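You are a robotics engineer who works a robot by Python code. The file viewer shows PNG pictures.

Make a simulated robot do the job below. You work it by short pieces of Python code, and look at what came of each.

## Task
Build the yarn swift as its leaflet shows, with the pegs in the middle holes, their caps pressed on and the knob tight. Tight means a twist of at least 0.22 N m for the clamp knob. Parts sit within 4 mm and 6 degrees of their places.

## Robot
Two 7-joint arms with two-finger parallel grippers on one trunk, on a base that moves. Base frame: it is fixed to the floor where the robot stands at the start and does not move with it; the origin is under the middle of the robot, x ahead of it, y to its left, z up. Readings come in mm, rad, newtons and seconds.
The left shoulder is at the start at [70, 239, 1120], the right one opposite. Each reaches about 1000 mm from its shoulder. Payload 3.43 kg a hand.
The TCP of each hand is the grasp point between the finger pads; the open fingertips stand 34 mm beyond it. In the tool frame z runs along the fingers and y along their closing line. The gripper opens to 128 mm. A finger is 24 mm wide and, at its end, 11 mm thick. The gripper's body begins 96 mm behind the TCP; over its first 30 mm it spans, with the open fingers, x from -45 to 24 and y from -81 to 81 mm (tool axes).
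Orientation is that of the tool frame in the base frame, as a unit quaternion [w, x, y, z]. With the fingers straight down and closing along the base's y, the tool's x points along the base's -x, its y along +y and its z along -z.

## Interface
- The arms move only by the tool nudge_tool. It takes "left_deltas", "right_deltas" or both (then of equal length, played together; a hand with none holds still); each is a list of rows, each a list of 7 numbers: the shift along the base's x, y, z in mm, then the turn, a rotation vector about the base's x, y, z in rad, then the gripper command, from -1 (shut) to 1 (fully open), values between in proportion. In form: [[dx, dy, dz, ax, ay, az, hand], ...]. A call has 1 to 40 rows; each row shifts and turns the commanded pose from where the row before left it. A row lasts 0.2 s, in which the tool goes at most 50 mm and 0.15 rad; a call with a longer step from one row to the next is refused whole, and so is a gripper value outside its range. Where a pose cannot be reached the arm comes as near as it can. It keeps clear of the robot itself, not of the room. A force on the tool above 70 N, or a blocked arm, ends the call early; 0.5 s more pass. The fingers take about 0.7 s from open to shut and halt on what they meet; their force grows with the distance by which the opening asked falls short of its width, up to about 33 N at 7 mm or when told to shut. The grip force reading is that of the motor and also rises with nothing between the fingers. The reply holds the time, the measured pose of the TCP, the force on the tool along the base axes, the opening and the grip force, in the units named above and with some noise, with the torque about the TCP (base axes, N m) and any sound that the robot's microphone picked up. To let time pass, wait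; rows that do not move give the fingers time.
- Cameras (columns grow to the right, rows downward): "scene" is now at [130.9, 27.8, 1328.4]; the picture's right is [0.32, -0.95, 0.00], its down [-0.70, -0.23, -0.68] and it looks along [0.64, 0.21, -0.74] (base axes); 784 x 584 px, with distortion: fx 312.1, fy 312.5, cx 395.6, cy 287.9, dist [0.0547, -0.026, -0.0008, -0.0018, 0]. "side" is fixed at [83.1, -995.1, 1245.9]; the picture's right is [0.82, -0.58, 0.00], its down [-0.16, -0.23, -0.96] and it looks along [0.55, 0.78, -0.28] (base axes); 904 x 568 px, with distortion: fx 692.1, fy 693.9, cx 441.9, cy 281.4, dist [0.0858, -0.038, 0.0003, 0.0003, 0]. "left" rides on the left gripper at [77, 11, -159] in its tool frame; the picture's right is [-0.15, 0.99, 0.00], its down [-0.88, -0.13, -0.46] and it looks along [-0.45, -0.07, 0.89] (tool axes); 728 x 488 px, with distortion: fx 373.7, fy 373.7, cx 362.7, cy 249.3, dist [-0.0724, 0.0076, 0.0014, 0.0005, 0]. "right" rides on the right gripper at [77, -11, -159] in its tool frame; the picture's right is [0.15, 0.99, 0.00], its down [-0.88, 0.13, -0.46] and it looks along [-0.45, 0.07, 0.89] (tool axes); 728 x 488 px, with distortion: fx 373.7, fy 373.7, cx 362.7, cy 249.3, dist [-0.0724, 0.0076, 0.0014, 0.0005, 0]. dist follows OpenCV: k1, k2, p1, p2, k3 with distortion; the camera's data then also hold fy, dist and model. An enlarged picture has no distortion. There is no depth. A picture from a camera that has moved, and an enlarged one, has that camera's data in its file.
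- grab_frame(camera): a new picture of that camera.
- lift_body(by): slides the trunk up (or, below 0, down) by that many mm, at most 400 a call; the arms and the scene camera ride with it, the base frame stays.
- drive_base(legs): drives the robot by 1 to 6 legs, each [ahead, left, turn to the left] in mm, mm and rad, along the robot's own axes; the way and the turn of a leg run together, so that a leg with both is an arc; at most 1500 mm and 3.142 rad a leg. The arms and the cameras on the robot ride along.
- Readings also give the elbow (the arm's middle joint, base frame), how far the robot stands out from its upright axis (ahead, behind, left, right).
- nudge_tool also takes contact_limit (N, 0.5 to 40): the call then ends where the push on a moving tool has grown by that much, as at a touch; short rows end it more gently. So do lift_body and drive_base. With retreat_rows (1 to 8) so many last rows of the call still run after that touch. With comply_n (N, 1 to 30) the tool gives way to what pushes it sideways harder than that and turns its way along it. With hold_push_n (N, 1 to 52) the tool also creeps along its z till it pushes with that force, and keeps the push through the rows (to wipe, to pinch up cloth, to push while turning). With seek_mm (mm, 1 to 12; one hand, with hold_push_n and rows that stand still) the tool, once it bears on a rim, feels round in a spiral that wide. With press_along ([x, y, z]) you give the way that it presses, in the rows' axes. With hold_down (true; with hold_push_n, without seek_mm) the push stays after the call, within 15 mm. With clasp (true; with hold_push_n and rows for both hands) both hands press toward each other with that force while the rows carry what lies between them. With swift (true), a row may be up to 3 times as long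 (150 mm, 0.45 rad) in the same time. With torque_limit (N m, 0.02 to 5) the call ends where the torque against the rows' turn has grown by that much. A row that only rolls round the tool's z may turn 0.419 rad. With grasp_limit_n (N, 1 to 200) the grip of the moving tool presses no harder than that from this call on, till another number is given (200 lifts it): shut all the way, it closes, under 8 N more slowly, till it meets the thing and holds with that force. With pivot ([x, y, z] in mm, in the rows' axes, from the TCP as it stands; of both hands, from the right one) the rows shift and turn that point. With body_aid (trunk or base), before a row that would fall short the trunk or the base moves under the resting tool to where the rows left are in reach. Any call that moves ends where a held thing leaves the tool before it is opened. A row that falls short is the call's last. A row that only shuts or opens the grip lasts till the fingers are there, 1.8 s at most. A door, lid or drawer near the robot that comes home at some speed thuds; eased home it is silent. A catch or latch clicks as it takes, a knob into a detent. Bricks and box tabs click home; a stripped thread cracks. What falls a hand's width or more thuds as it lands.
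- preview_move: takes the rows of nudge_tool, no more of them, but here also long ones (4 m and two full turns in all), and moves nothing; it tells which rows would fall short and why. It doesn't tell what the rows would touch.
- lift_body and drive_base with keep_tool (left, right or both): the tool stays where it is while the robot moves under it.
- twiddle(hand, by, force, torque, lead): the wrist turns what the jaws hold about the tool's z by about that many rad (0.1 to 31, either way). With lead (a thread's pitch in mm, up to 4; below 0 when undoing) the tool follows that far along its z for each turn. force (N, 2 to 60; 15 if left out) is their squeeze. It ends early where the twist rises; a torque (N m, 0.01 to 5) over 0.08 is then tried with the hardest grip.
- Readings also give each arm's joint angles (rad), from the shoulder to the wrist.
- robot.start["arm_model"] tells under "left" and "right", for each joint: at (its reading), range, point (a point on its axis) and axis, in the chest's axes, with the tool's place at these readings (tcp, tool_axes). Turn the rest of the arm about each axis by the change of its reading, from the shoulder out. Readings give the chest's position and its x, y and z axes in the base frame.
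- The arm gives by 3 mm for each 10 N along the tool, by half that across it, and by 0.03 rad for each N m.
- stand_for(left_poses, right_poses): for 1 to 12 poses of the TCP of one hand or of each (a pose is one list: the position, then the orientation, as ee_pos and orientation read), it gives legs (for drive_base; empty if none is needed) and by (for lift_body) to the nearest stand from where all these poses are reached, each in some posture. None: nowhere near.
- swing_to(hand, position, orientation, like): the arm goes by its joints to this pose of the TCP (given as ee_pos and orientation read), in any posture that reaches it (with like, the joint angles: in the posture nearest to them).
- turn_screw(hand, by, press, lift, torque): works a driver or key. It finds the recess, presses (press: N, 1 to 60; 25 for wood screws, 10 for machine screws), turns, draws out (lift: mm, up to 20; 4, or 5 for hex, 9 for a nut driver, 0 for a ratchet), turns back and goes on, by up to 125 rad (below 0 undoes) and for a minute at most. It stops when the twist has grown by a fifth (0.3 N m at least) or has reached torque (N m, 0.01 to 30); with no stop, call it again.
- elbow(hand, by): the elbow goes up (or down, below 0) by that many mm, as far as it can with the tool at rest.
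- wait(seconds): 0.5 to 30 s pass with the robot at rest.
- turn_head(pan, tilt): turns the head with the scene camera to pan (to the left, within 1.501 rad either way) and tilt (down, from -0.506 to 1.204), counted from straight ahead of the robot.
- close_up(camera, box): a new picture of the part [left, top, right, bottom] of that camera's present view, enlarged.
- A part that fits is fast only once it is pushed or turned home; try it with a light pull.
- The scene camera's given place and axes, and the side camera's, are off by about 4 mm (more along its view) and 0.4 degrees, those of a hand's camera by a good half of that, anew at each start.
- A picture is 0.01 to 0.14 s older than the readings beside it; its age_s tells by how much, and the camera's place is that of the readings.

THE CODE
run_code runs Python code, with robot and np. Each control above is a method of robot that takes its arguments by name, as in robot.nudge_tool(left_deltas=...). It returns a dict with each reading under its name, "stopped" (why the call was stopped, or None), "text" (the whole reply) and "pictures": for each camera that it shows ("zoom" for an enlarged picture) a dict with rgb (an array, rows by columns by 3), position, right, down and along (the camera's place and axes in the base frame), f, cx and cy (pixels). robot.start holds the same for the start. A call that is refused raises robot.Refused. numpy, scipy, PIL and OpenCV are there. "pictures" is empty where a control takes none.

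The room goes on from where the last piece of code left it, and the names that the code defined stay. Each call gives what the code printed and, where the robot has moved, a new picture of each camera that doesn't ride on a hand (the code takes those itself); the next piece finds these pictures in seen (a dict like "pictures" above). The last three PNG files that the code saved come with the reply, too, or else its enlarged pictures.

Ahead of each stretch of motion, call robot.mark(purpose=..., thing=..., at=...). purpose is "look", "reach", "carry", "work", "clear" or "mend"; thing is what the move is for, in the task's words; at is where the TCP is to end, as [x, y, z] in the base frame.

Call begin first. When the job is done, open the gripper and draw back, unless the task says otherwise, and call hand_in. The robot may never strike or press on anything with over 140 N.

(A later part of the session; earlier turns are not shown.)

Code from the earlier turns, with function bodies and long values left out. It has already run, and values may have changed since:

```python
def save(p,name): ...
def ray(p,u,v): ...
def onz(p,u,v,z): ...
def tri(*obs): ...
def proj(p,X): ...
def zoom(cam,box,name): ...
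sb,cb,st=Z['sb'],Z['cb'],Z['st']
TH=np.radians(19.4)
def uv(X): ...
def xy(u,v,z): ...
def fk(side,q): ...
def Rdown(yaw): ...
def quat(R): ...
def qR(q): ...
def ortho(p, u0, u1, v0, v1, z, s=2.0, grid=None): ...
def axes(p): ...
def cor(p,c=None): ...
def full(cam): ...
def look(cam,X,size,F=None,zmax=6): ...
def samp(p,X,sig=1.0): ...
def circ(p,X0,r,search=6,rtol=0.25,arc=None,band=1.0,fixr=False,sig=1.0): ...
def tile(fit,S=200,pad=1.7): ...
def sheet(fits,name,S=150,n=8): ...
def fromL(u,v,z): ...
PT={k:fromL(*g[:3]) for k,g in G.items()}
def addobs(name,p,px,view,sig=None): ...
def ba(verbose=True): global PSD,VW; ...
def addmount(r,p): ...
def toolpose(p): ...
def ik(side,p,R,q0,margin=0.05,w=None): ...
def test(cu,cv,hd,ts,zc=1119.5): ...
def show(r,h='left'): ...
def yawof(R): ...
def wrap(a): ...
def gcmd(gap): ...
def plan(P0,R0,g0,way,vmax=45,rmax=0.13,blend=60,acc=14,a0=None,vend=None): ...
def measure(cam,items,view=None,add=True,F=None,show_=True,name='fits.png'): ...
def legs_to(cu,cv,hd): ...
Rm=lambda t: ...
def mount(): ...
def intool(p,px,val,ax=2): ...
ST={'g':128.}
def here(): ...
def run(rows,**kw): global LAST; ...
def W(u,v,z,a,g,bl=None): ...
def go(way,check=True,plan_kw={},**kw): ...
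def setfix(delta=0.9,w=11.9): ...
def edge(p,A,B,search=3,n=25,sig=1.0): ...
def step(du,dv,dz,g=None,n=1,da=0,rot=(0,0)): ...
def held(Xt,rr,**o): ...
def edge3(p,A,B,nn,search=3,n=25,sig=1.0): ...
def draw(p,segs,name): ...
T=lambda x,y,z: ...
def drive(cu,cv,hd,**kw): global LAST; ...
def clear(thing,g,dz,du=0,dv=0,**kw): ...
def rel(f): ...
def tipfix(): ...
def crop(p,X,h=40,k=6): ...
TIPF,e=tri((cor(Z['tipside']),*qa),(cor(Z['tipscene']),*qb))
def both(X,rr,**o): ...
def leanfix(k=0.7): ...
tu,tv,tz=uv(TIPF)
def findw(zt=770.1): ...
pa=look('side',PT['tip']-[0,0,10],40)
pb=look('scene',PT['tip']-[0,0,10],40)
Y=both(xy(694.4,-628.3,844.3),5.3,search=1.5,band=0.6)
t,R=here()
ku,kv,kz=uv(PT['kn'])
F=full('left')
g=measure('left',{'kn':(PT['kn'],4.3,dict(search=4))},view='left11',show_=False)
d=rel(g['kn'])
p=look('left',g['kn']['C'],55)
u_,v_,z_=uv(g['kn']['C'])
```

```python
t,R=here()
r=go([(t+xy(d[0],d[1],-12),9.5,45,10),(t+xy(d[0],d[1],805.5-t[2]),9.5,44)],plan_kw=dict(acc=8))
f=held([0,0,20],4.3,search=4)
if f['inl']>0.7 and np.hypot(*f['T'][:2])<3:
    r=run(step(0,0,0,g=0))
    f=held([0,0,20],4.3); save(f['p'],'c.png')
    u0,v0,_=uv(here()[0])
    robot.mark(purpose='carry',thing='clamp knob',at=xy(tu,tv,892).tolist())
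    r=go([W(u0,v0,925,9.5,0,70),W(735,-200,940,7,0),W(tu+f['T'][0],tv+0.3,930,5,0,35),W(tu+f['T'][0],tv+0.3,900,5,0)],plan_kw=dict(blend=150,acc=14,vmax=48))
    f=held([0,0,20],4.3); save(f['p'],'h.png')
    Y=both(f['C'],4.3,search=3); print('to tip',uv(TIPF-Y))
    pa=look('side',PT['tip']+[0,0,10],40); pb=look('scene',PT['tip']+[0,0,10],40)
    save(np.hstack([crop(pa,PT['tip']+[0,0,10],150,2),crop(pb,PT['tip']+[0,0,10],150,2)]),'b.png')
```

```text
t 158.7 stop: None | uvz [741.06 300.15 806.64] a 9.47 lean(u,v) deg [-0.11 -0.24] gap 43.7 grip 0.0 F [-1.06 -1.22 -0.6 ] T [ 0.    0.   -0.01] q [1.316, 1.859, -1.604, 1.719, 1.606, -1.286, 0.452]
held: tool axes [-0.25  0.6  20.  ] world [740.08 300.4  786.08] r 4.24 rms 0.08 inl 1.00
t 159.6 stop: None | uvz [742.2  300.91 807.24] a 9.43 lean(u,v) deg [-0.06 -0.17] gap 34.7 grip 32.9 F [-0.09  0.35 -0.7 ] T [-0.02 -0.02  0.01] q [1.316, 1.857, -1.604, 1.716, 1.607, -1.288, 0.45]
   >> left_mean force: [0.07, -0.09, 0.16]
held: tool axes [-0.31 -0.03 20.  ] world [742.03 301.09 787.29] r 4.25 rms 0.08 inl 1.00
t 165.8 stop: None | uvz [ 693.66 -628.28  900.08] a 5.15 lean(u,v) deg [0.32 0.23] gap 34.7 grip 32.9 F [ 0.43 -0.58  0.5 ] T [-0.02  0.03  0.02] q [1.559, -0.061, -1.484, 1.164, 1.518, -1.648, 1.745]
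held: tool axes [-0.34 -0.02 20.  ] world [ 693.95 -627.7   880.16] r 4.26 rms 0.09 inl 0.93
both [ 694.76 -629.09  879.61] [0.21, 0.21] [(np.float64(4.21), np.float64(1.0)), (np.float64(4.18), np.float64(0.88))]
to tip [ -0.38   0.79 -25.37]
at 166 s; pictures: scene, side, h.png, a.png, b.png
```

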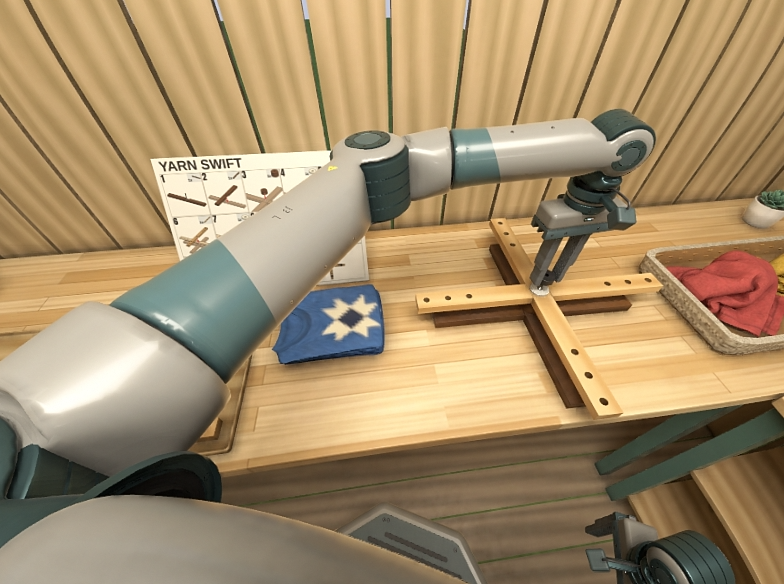

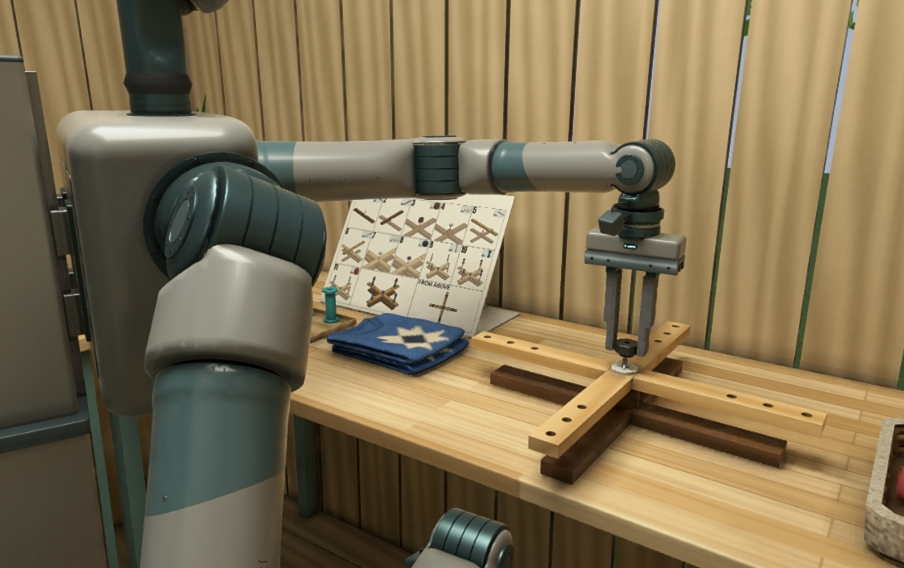

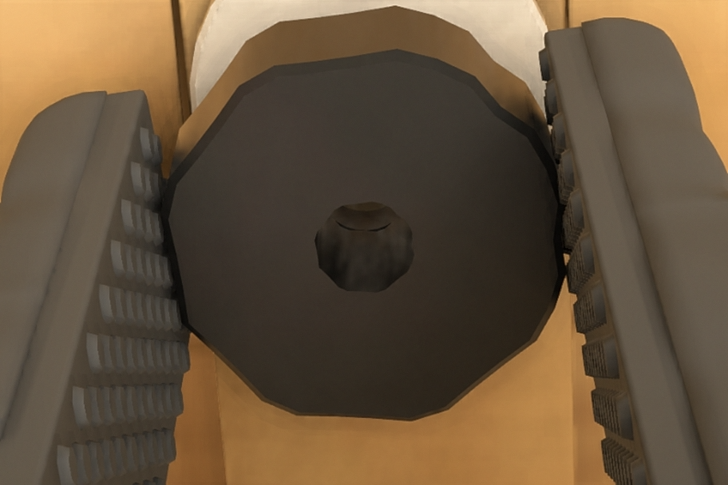

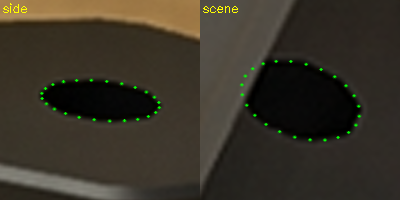

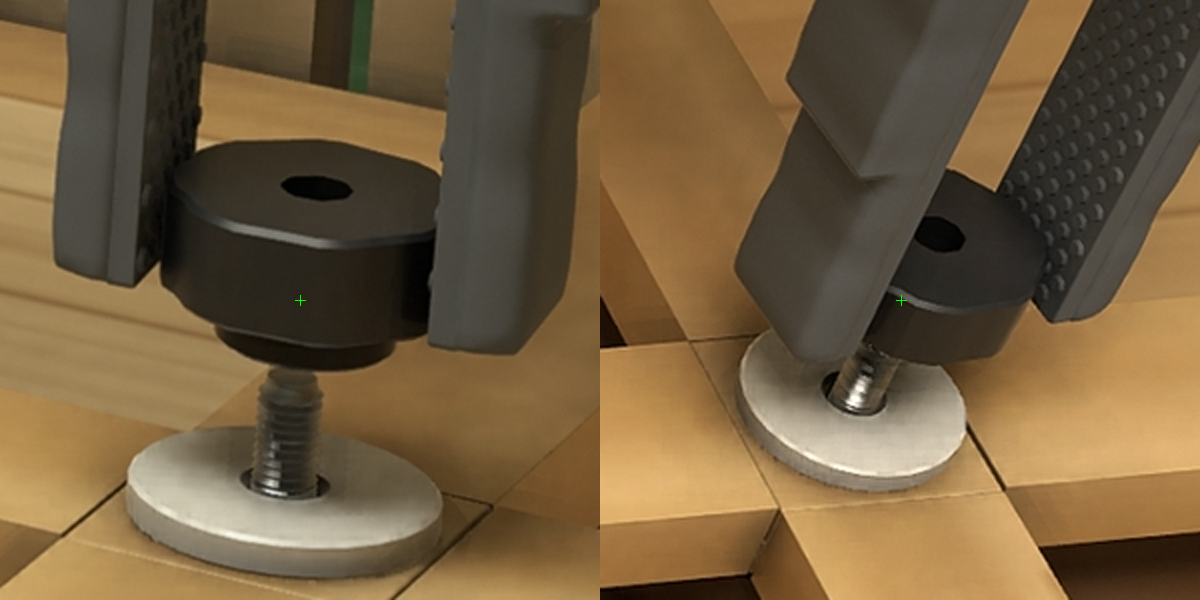

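```python
r=run(step(-0.5,0.7,-1.5,n=1)+step(0,0,-16,n=9),contact_limit=4)
Y=both(xy(694.4,-628.3,here()[0][2]-20.3),4.3,search=3); print('to tip',uv(TIPF-Y))
pa=look('side',PT['tip'],40); pb=look('scene',PT['tip'],40)
save(np.hstack([crop(pa,PT['tip'],150,2),crop(pb,PT['tip'],150,2)]),'b.png')
f=held([0,0,20],4.3); save(f['p'],'h.png')
```

```text
t 168.5 stop: stopped in row 10 (left hand): the force on the tool changed by as much as was asked; the commanded pose now lies on the row's line, as far along as the tool got | uvz [ 692.72 -627.6   886.05] a 5.18 lean(u,v) deg [0.33 0.13] gap 34.7 grip 32.9 F [2.23 1.23 1.8 ] T [-0.04 -0.02 -0.02] q [1.538, -0.058, -1.491, 1.171, 1.501, -1.635, 1.747]
   >> stopped in row 10 (left hand): the force on the tool changed by as much as was asked; the commanded pose now lies on the row's line, as far along as the tool got
both [ 693.89 -628.25  865.44] [0.19, 0.19] [(np.float64(4.19), np.float64(0.99)), (np.float64(4.21), np.float64(0.83))]
to tip [  0.49  -0.06 -11.19]
held: tool axes [-0.4   0.02 20.  ] world [ 693.54 -627.15  866.2 ] r 4.24 rms 0.08 inl 0.92
at 168 s; pictures: scene, side, a.png, b.png, h.png
```

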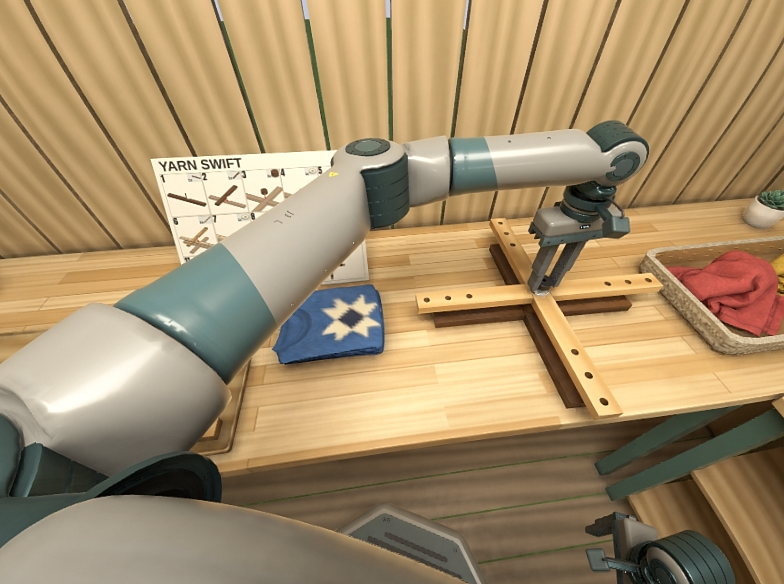

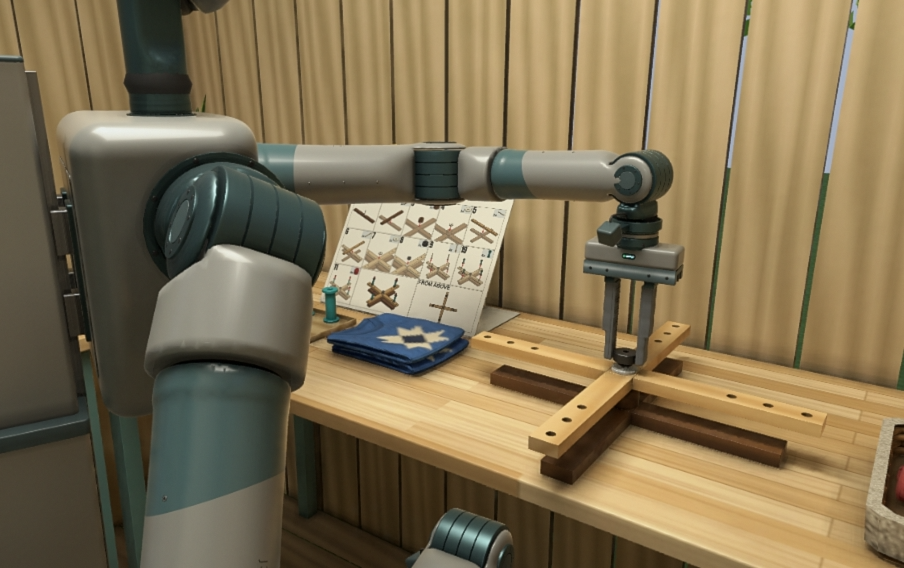

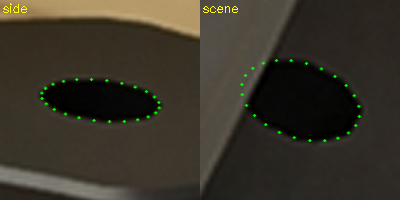

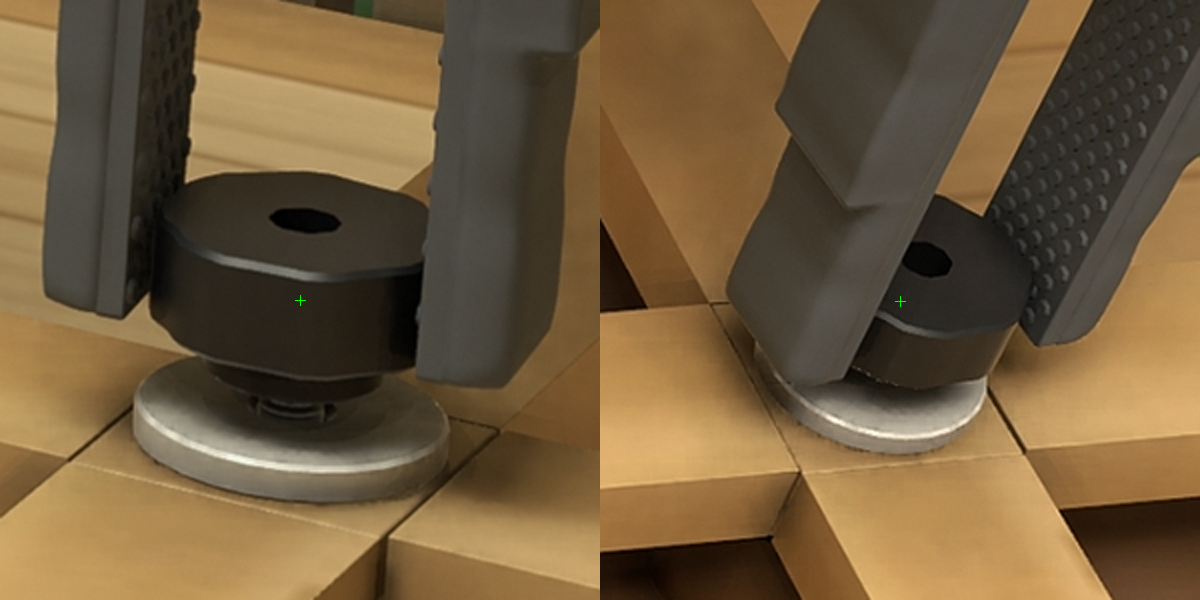

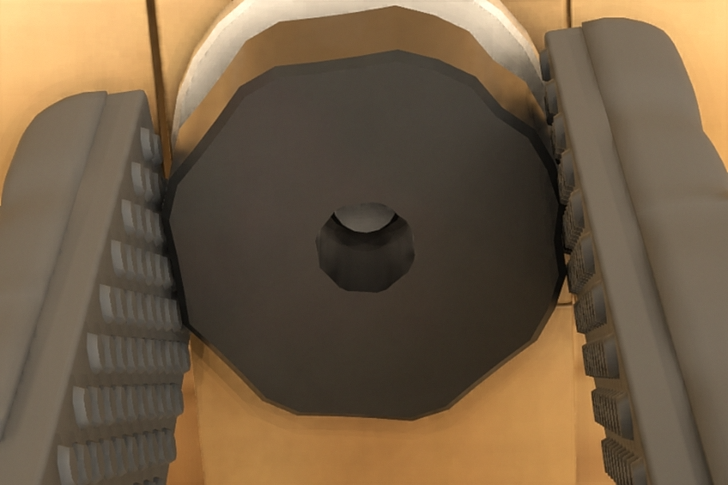

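```python
robot.mark(purpose='work',thing='clamp knob',at=xy(tu,tv,881).tolist())
r=run(step(0.7,0,-0.4))
r=robot.twiddle(hand='left',by=12.6,force=15,torque=0.3,lead=1.25); LAST=r; print(r['text']); ST['g']=r['left_finger_gap']
def swift():
    H=[both(xy(*c),6.4,search=6) for c in HC]
    dd=uv(H[0]-H[1]); d2=uv(H[2]-H[3]); print('heading',np.degrees(-dd[0]/dd[1]),np.degrees(d2[1]/d2[0]),'centre',uv(sum(H)/4)); return H
HC=[(694.4,-433,835.5),(694.4,-823,835.5),(889.4,-628,835.5),(499.4,-628,835.5)]
H=swift()
pa=look('side',PT['tip'],40); pb=look('scene',PT['tip'],40)
save(np.hstack([crop(pa,PT['tip'],150,2),crop(pb,PT['tip'],150,2)]),'b.png')
f=held([0,0,20],4.3); save(f['p'],'h.png')
```

```text
t 168.9 stop: None | uvz [ 692.94 -627.62  886.05] a 5.17 lean(u,v) deg [0.29 0.13] gap 34.7 grip 33.1 F [0.5  1.41 0.3 ] T [-0.01  0.1  -0.02] q [1.538, -0.058, -1.491, 1.169, 1.501, -1.635, 1.747]
t: 208.1
left_ee_pos: [863.9, -360.7, 882.1]
left_orientation: [0.001, 0.981, 0.196, 0.006]
left_contact_force: [0.3, 0.5, 0.6]
left_mean force: [-0.16, 0.01, 0.14]
left_ft_torque: [0.03, 0.05, 0.01]
left_finger_gap: 53.6
left_gripper_force: 0.1
left_joint angles: [1.344, -0.098, -1.162, 1.18, 1.168, -1.861, -1.485]
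left_elbow: [731.1, -60.1, 1034.4]
right_ee_pos: [450.7, -522.5, 561.5]
right_orientation: [-0.001, 0.739, 0.673, -0.001]
right_contact_force: [0.9, -0.8, 1.1]
right_mean force: [0.05, -0.39, 0.25]
right_ft_torque: [-0.02, 0.01, 0.03]
right_finger_gap: 128.0
right_gripper_force: 0.0
right_joint angles: [-0.433, 0.611, -0.192, 2.323, -2.695, 1.709, -1.038]
right_elbow: [134.7, -652.0, 782.5]
trunk travel left (down, up): [-597.0, 343.0]
robot x, y, heading: [230.0, -178.4, -0.092]
stands out: [739.0, 299.0, 303.0, 564.0]
chest position: [235.2, -181.1, 1118.1]
chest axes: [[0.9955, -0.0949, -0.0028], [0.0949, 0.9955, 0.0017], [0.0026, -0.0019, 1.0]]
head pan, tilt: [0.323, 0.824]
fingers rolled: 12.601
strokes: 5
both [ 694.6  -433.32  835.68] [0.16, 0.16] [(np.float64(6.35), np.float64(0.99)), (np.float64(6.39), np.float64(1.0))]
both [ 694.64 -823.15  835.58] [0.15, 0.15] [(np.float64(6.34), np.float64(1.0)), (np.float64(6.38), np.float64(1.0))]
both [ 889.15 -627.68  835.39] [0.0, 0.0] [(np.float64(6.34), np.float64(1.0)), (np.float64(6.39), np.float64(1.0))]
both [ 499.36 -628.36  835.47] [0.32, 0.32] [(np.float64(6.32), np.float64(0.99)), (np.float64(6.4), np.float64(1.0))]
heading 0.005496614955237514 0.09973592490442748 centre [ 694.44 -628.13  835.53]
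held: tool axes [ 0.36  0.22 20.01] world [ 694.08 -627.86  863.36] r 4.26 rms 0.08 inl 0.96
at 208 s; pictures: scene, side, a.png, b.png, h.png
```

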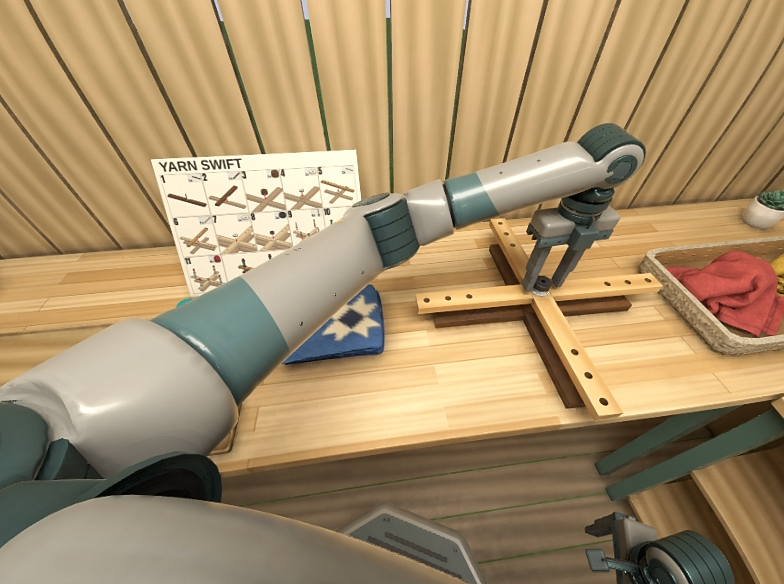

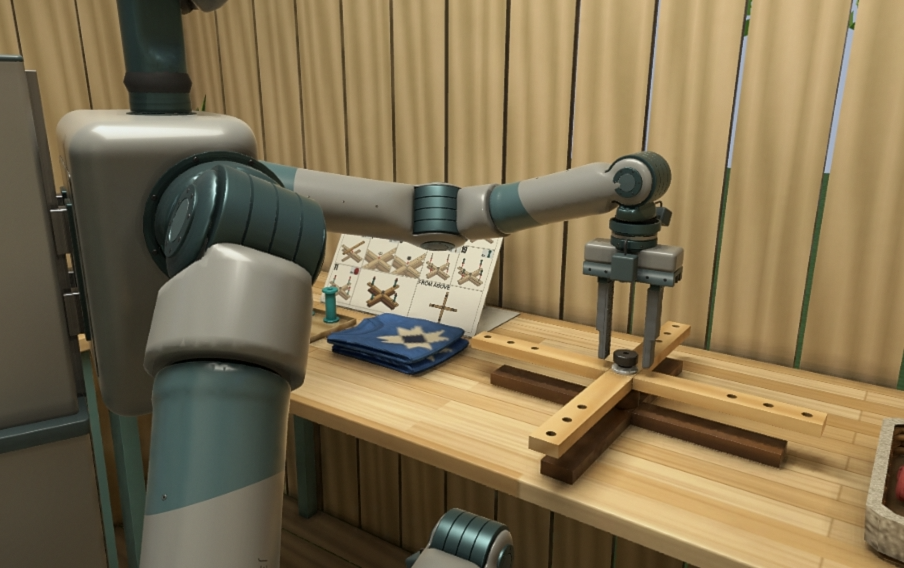

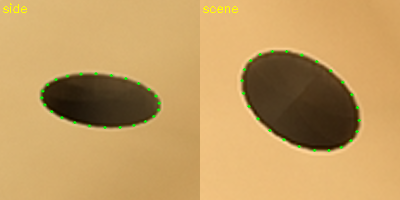

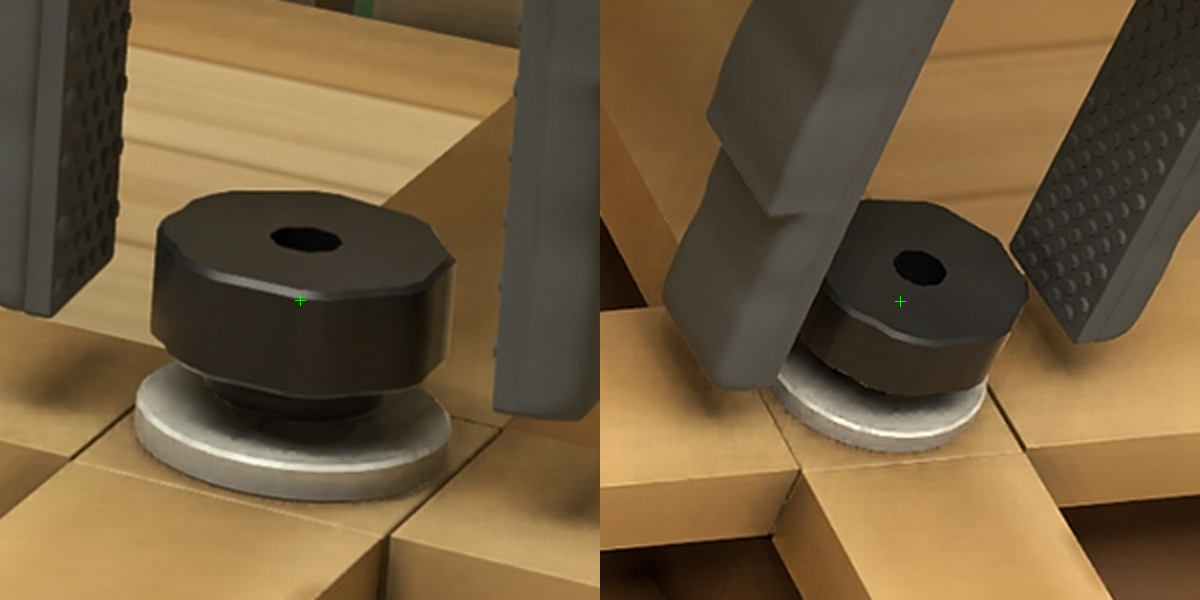

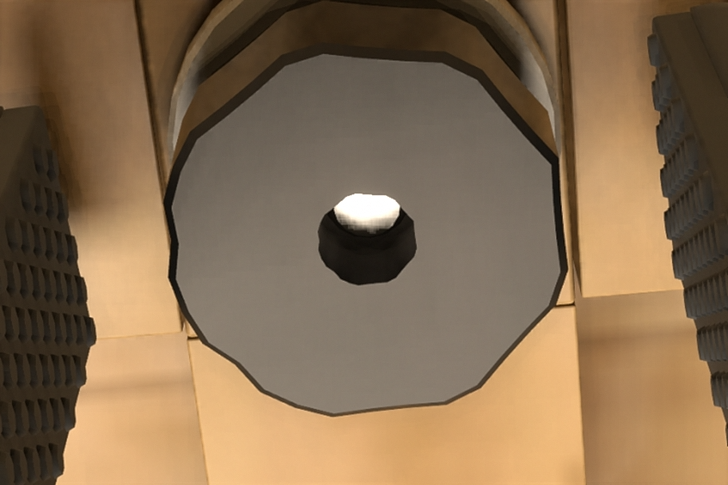

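```python
Y=both(xy(694.4,-628.3,862.8),4.3,search=2)
r=robot.twiddle(hand='left',by=20,force=15,torque=0.3,lead=1.25); LAST=r; print(r['text']); ST['g']=r['left_finger_gap']
H=swift()
pa=look('side',PT['tip'],40); pb=look('scene',PT['tip'],40)
save(np.hstack([crop(pa,PT['tip'],150,2),crop(pb,PT['tip'],150,2)]),'b.png')
f=held([0,0,20],4.3); save(f['p'],'h.png')
```

```text
both [ 694.27 -628.44  862.81] [0.17, 0.17] [(np.float64(4.18), np.float64(1.0)), (np.float64(4.25), np.float64(1.0))]
t: 272.6
left_ee_pos: [862.8, -363.7, 881.1]
left_orientation: [-0.001, 0.613, 0.79, 0.008]
left_contact_force: [0.1, -0.2, -0.1]
left_mean force: [0.03, 0.21, 0.39]
left_ft_torque: [-0.03, 0.0, 0.04]
left_finger_gap: 53.6
left_gripper_force: 0.0
left_joint angles: [1.23, -0.171, -0.953, 1.164, 0.923, -2.005, -0.148]
left_elbow: [717.1, -83.4, 999.3]
right_ee_pos: [450.7, -522.5, 561.5]
right_orientation: [-0.001, 0.739, 0.673, -0.001]
right_contact_force: [-0.5, -1.0, -0.1]
right_mean force: [0.15, -0.13, 0.19]
right_ft_torque: [0.03, 0.03, 0.03]
right_finger_gap: 128.0
right_gripper_force: 0.0
right_joint angles: [-0.433, 0.611, -0.192, 2.323, -2.695, 1.709, -1.038]
right_elbow: [134.7, -652.0, 782.5]
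trunk travel left (down, up): [-598.0, 342.0]
robot x, y, heading: [230.0, -178.4, -0.092]
stands out: [713.0, 299.0, 307.0, 564.0]
chest position: [235.1, -181.2, 1118.1]
chest axes: [[0.9955, -0.0949, -0.0028], [0.0949, 0.9955, 0.0017], [0.0026, -0.002, 1.0]]
head pan, tilt: [0.323, 0.824]
fingers rolled: 12.881
strokes: 7
stopped: the twist at the wrist rose to the torque asked for
both [ 694.7  -433.22  835.61] [0.16, 0.16] [(np.float64(6.33), np.float64(0.99)), (np.float64(6.4), np.float64(1.0))]
both [ 693.9  -823.11  835.53] [0.13, 0.13] [(np.float64(6.35), np.float64(1.0)), (np.float64(6.41), np.float64(1.0))]
both [ 888.83 -628.04  835.34] [0.03, 0.03] [(np.float64(6.36), np.float64(0.96)), (np.float64(6.43), np.float64(0.57))]
both [ 498.98 -627.92  835.4 ] [0.29, 0.29] [(np.float64(6.35), np.float64(1.0)), (np.float64(6.4), np.float64(1.0))]
heading -0.11827090261770798 -0.017680361212512603 centre [ 694.1  -628.07  835.47]
held: tool axes [ 1.23  0.57 20.02] world [ 694.19 -627.86  861.04] r 4.23 rms 0.10 inl 0.64
at 273 s; pictures: scene, side, a.png, b.png, h.png
```

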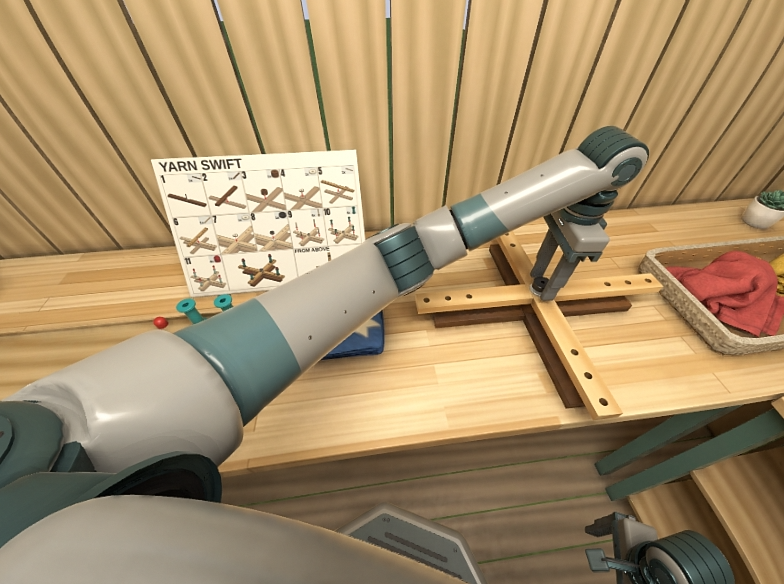

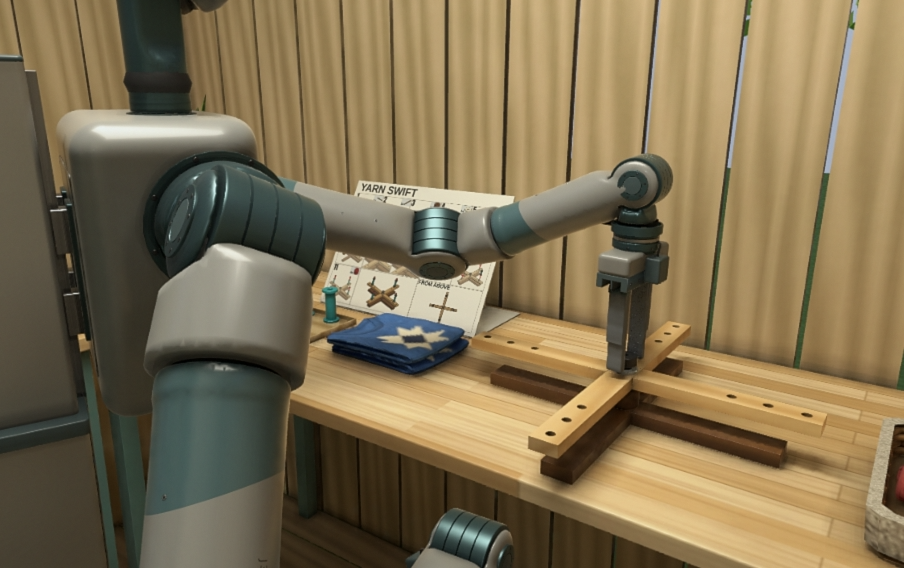

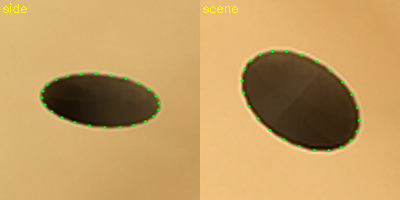

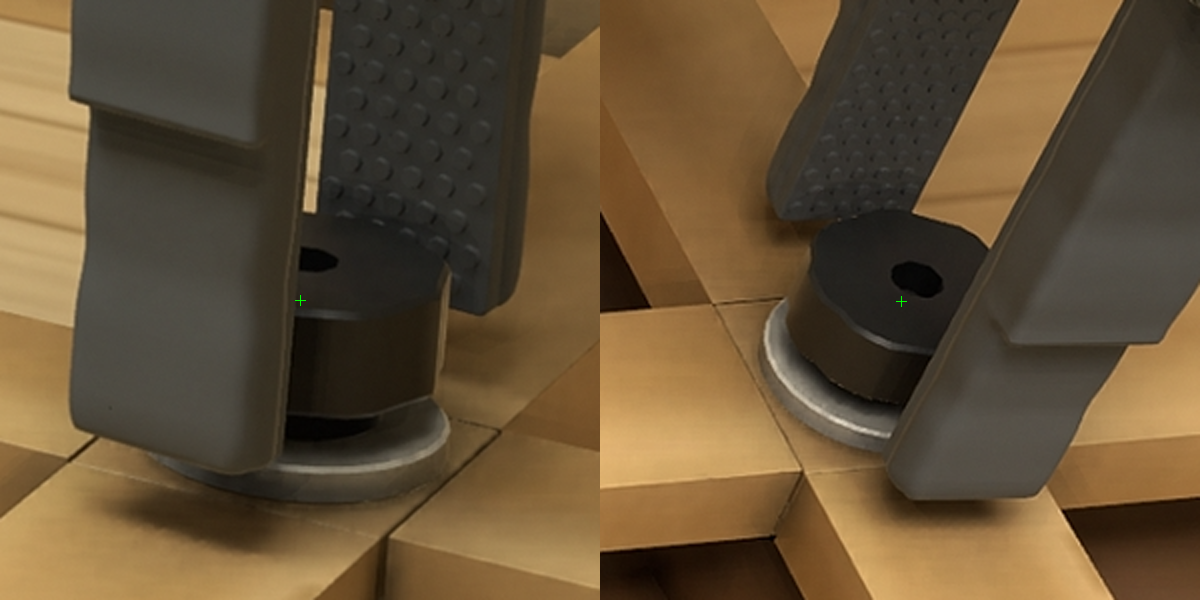

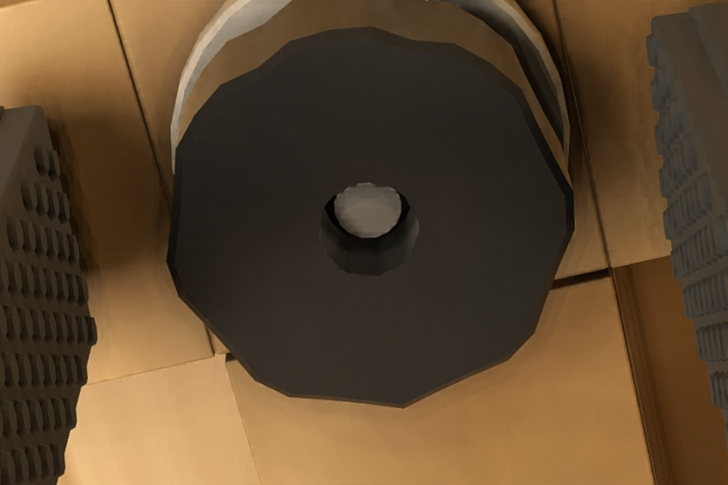

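```python
t,R=here(); robot.mark(purpose='clear',thing='clamp knob',at=(t+[0,0,60]).tolist())
r=go([(t+[0,0,60],yawof(R),53)]); print(LAST['left_elbow'])
Y=both(xy(694.1,-628.1,860.3),4.3,search=2)
Fs=full('scene'); print('side table corner',uv(onz(cor(Fs),771,404,760)))
zoom('scene',[584,380,784,530],'a')
for n,u,v,z,a in []: pass
test(136,-447,-25,[('p4',507,24,829,0),('p4up',507,24,930,0),('p1',504,189,829,0),('r',694,-823,881,0),('r',694,-823,1005,0),('far',889,-628,1005,0),('near',499,-628,1005,0),('near',499,-628,881,0),('left',694,-433,1005,0),('sA',487,432,803,0),('sAup',487,432,930,0),('cB',488,369,805,0),('cA',485,487,805,0)])
```

```text
t 273.8 stop: None | uvz [ 692.88 -629.23  939.5 ] a -95.13 lean(u,v) deg [ 0.19 -0.3 ] gap 53.6 grip 0.1 F [-0.28  0.1   0.3 ] T [ 0.    0.01 -0.05] q [1.388, -0.131, -1.058, 1.161, 1.157, -1.963, -0.07]
[734.3, -71.5, 1058.4]
both [ 694.03 -628.29  860.31] [0.18, 0.18] [(np.float64(4.18), np.float64(0.97)), (np.float64(4.2), np.float64(1.0))]
side table corner [ 441.65 -983.54  760.  ]
p4 err 0.0 [ 1.73  2.34 -1.8   2.38  1.41 -1.57  0.48] elbow [ 190.  154. 1070.]
p4up err 0.0 [ 1.8   2.3  -1.47  2.38  1.66 -1.87  0.52] elbow [ 209.  157. 1064.]
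p1 err 0.0 [ 1.76  2.41 -1.72  1.92  1.43 -1.6  -0.04] elbow [ 165.  145. 1060.]
r err 0.0 [ 1.47 -0.05 -1.39  1.11  1.4  -1.69  1.57] elbow [ 659. -486. 1084.]
r err 0.0 [ 1.66 -0.07 -1.36  1.05  1.55 -1.8   1.56] elbow [ 654. -493. 1167.]
far err 0.0 [ 1.65  0.31 -1.35  1.    1.5  -1.82  1.13] elbow [ 715. -345. 1161.]
near err 0.0 [ 1.76  0.26 -1.4   2.13  1.84 -1.65  2.34] elbow [ 705. -363. 1205.]
near err 0.0 [ 1.36  0.24 -1.37  2.19  1.49 -1.8   2.35] elbow [ 704. -371. 1042.]
left err 0.0 [ 1.64  0.88 -1.31  2.09  1.78 -1.82  1.69] elbow [ 696. -105. 1152.]
sA err 0.0 [ 1.81  2.14 -1.76  0.87  1.46 -1.5  -0.82] elbow [ 278.  166. 1065.]
sAup err 0.0 [ 1.6   2.13 -1.4   0.89  1.43 -1.72 -0.81] elbow [ 277.  170. 1121.]
cB err 0.0 [ 1.78  2.27 -1.74  1.24  1.44 -1.52 -0.58] elbow [ 221.  159. 1062.]
cA err 5.6 [ 1.98  1.86 -1.82  0.17  1.4  -1.47 -1.23] elbow [ 399.  155. 1076.]
at 274 s; pictures: scene, side, a.png
```

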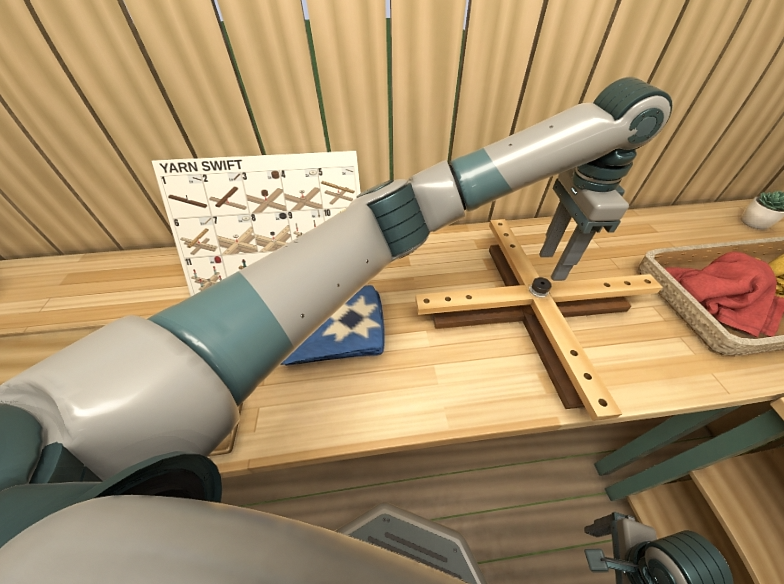

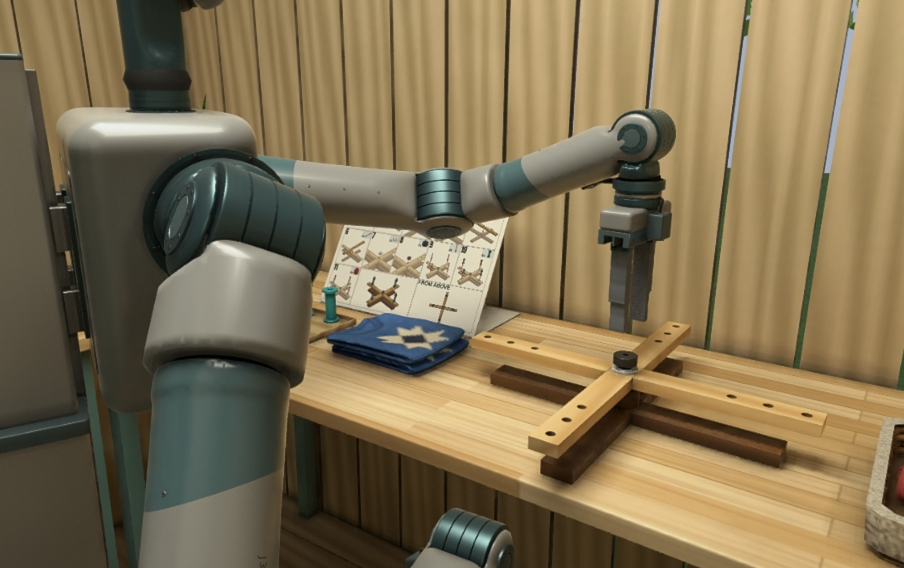

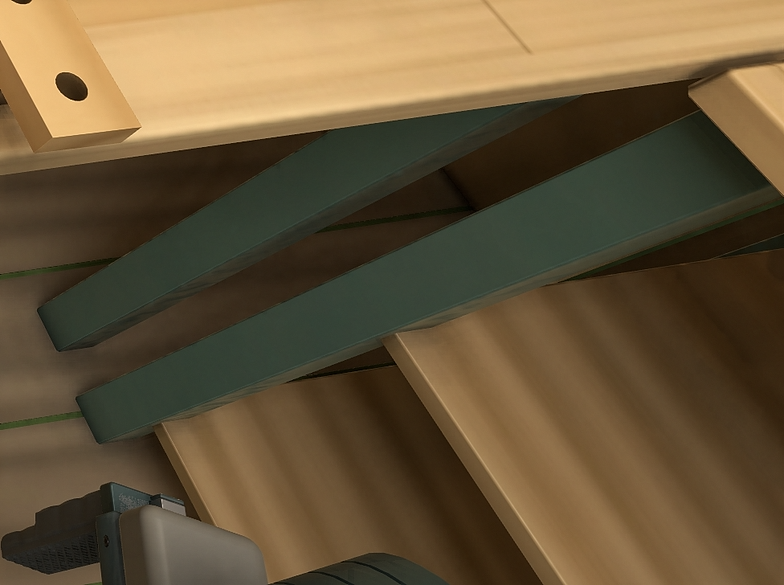

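```python
robot.mark(purpose='reach',thing='pegs (stand from which all four holes are reached)',at=LAST['left_ee_pos'])
r=drive(134,-442,-25,keep_tool='left')
```

```text
t: 278.5
left_ee_pos: [863.0, -360.9, 939.2]
left_orientation: [0.002, 0.615, 0.788, -0.001]
left_contact_force: [-0.2, -0.4, 0.5]
left_ft_torque: [-0.04, 0.0, 0.02]
left_finger_gap: 53.6
left_gripper_force: 0.0
left_joint angles: [1.332, 0.349, -1.063, 1.77, 1.41, -2.016, 0.096]
left_elbow: [785.0, -60.5, 1035.9]
right_ee_pos: [490.3, -718.0, 561.2]
right_orientation: [0.0, 0.74, 0.672, -0.002]
right_contact_force: [0.1, 0.2, 0.0]
right_ft_torque: [-0.02, 0.01, -0.01]
right_finger_gap: 128.0
right_gripper_force: 0.1
right_joint angles: [-0.433, 0.613, -0.19, 2.321, -2.693, 1.705, -1.038]
right_elbow: [179.3, -843.8, 781.1]
trunk travel left (down, up): [-598.0, 342.0]
robot x, y, heading: [275.2, -375.2, -0.098]
stands out: [652.0, 299.0, 436.0, 563.0]
chest position: [277.1, -373.0, 1117.6]
chest axes: [[0.9951, -0.0987, -0.0027], [0.0987, 0.9951, 0.0006], [0.0026, -0.0008, 1.0]]
head pan, tilt: [0.323, 0.824]
stand [ 134.95 -445.31    0.  ] -25.01498639228207
at 278 s; pictures: scene, side
```

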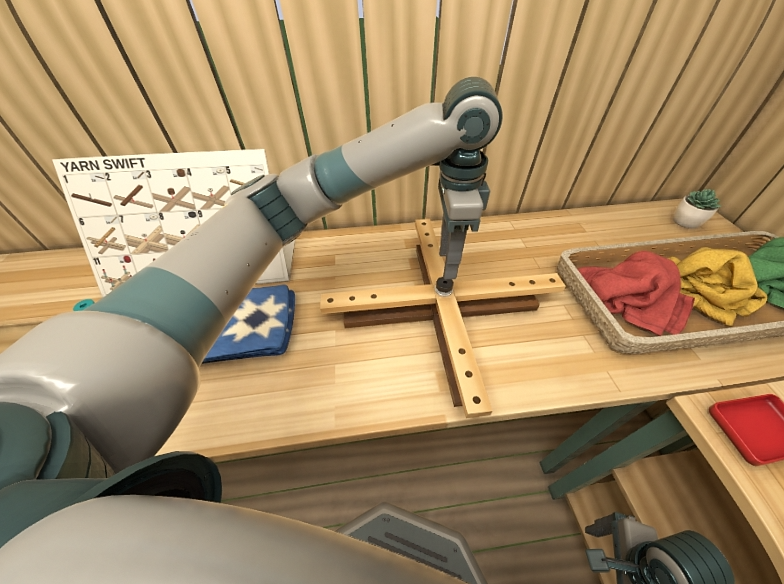

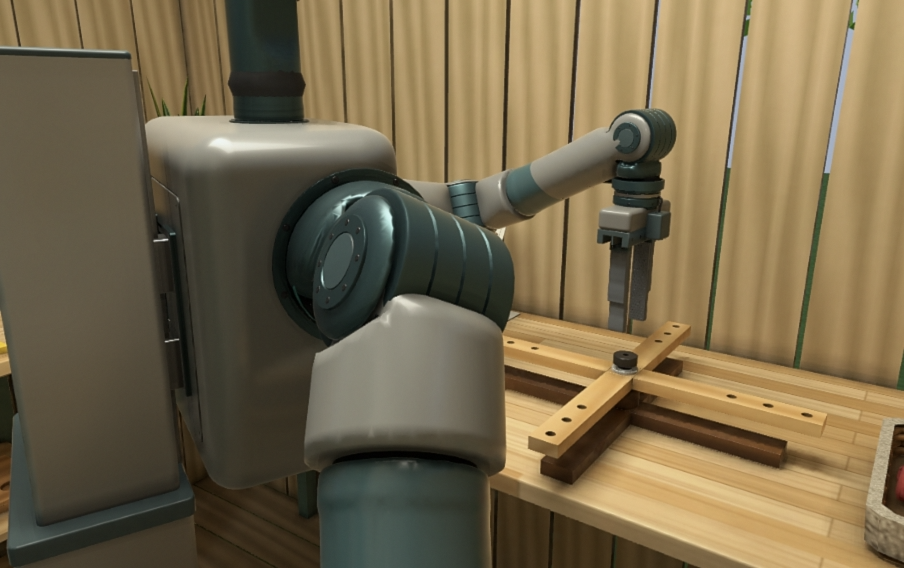

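```python
hs=measure('scene',{k:(xy(*c),6.38,dict(search=5)) for k,c in zip(['hl','hr','hf','hn'],HC)},add=False,show_=False)
pu,pv,pz=uv(PT['p4'])
robot.mark(purpose='reach',thing='first peg',at=xy(pu,pv,829).tolist())
r=go([W(690,-70,950,-30,30),W(pu,pv,924,0,28)],plan_kw=dict(blend=220,acc=14,vmax=48))
if r:
    F=full('left'); save(F,'h.png')
    g=measure('left',{k:(PT[k],3.8,dict(search=4,band=0.6)) for k in ['p4','p3','p2','p1']},view='left12',name='a.png'); d=rel(g['p4'])
    save(look('left',PT['p4']-[0,0,70],90),'b.png')
```

```text
scene hl [ 694.91 -433.27  835.5 ] d [ 0.51 -0.27] r 6.39 rms 0.07 inl 1.00
scene hr [ 693.99 -823.24  835.5 ] d [-0.41 -0.24] r 6.39 rms 0.10 inl 1.00
scene hf [ 888.33 -627.97  835.5 ] d [-1.07  0.03] r 6.37 rms 0.13 inl 1.00
scene hn [ 499.17 -627.98  835.5 ] d [-0.23  0.02] r 6.40 rms 0.06 inl 1.00
t 283.6 stop: None | uvz [505.92  22.71 924.53] a 0.08 lean(u,v) deg [ 0.2  -0.05] gap 27.9 grip 0.0 F [ 0.28 -0.42 -0.3 ] T [0.03 0.01 0.04] q [1.576, 2.323, -1.426, 2.405, 1.677, -1.67, 0.525]
left p4 [506.29  22.23 877.97] d [-0.41 -1.64] r 3.78 rms 0.06 inl 0.79
left p3 [505.78  76.93 877.81] d [-0.1  -1.82] r 3.89 rms 0.11 inl 0.81
left p2 [504.78 131.51 877.75] d [-0.29 -2.21] r 3.73 rms 0.03 inl 1.00
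left p1 [503.97 185.98 877.9 ] d [-0.27 -2.8 ] r 3.73 rms 0.06 inl 0.96
target from TCP (u,v,z) [  0.2    0.68 -46.49] lean [ 0.19 -0.05]
at 284 s; pictures: scene, side, h.png, a.png, b.png
```

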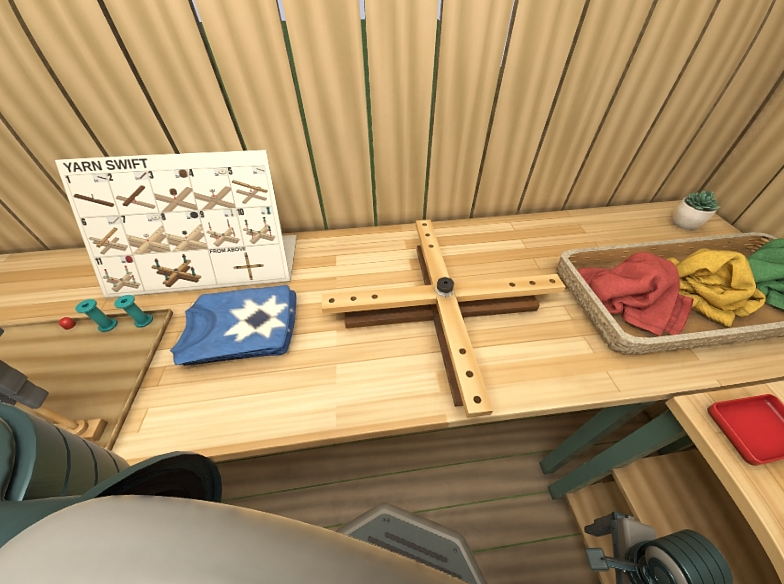

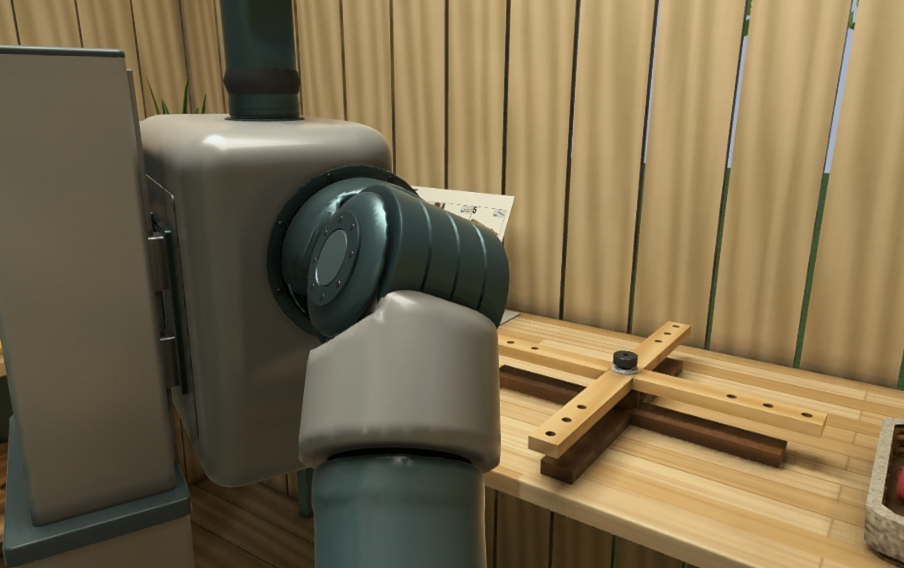

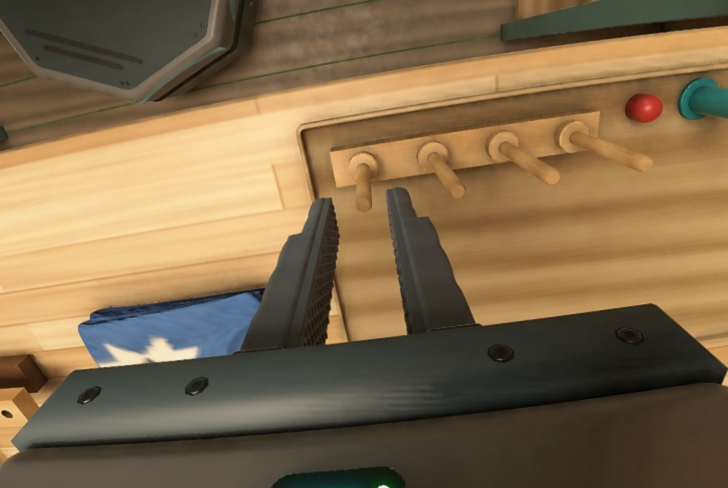

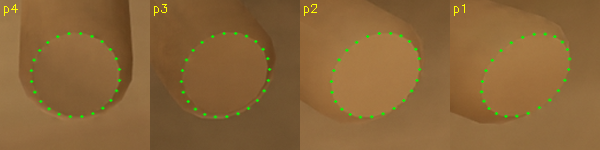

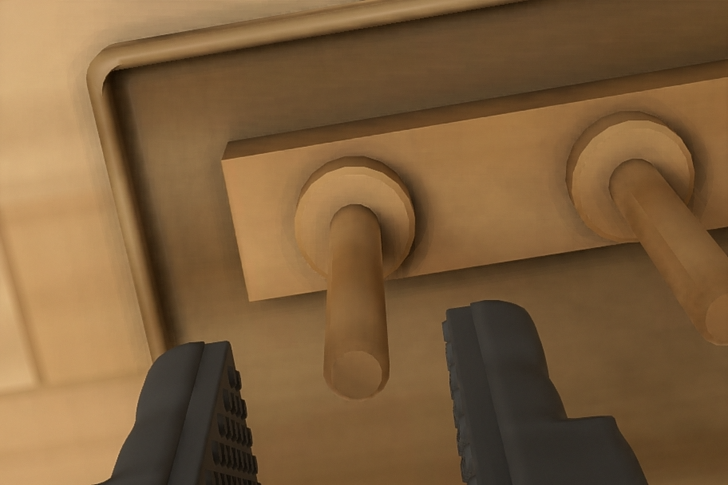

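```python
def heighton(p,px,X):
    o,dd=ray(cor(p),*px); s=((X-o)[:2]@dd[:2])/(dd[:2]@dd[:2]); P=o+s*dd; return P[2],np.linalg.norm((P-X)[:2])
for nm,px in [('collar top (front edge+12)',(519.5,338.5)),('collar foot',(519,349))]: print(nm,heighton(st,px,PT['p4']))
for k in ['p4','p3','p2']:
    X=g[k]['C'].copy(); X[2]=794
    c=circ(look('left',X,45),X,12,search=2.5,rtol=0.08,band=0.6); print(k,uv(c['C']),c['r'],c['inl'],heighton(c['p'],c['px'],g[k]['C'])); g['c'+k]=c
sheet([(k,g['c'+k]) for k in ['p4','p3','p2']],'a.png',S=300)
```

```text
collar top (front edge+12) (np.float64(791.4263200132432), np.float64(0.2636000801868274))
collar foot (np.float64(784.6336381334993), np.float64(1.076333234674207))
p4 [506.49  22.13 794.  ] 11.870848596992868 0.6944444444444444 (np.float64(794.8083581454965), np.float64(0.07452281277804565))
p3 [505.75  77.   794.  ] 11.869785401722984 0.8055555555555556 (np.float64(794.0445904203527), np.float64(0.07102765088766849))
p2 [505.01 131.81 794.  ] 11.871730884725189 0.7777777777777778 (np.float64(794.8918502866229), np.float64(0.005802576091550753))
at 284 s; pictures: a.png
```

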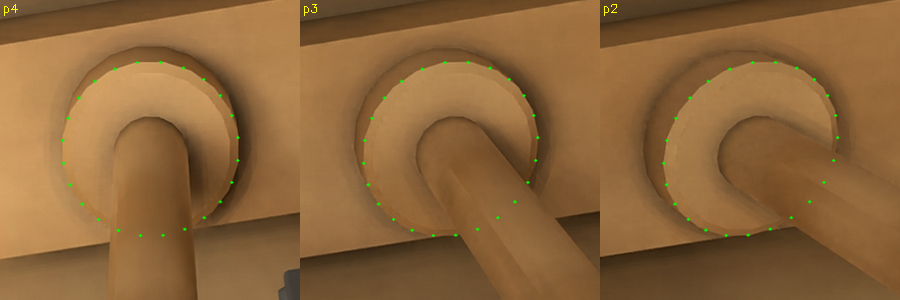

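```python
t,R=here()
r=go([(t+xy(d[0],d[1],-15),0,28,10),(t+xy(d[0],d[1],830-t[2]),0,28)],plan_kw=dict(acc=10))
f=held([0,0,36.5],11.9,band=0.6); f2=held([0,0,-47.5],3.8,band=0.6); sheet([('collar',f),('top',f2)],'a.png',S=300); save(full('left'),'h.png')
```

```text
t 285.3 stop: None | uvz [506.77  23.77 831.24] a 0.09 lean(u,v) deg [-0.16 -0.06] gap 27.9 grip 0.1 F [ 0.31 -0.32 -0.7 ] T [-0.    0.02 -0.02] q [1.616, 2.321, -1.765, 2.393, 1.433, -1.485, 0.52]
held: tool axes [ 0.19 -0.15 36.5 ] world [505.63  23.35 794.67] r 11.86 rms 0.06 inl 0.74
held: tool axes [  0.95  -0.15 -47.5 ] world [505.12  23.33 878.67] r 3.70 rms 0.02 inl 0.76
at 285 s; pictures: scene, side, a.png, h.png
```

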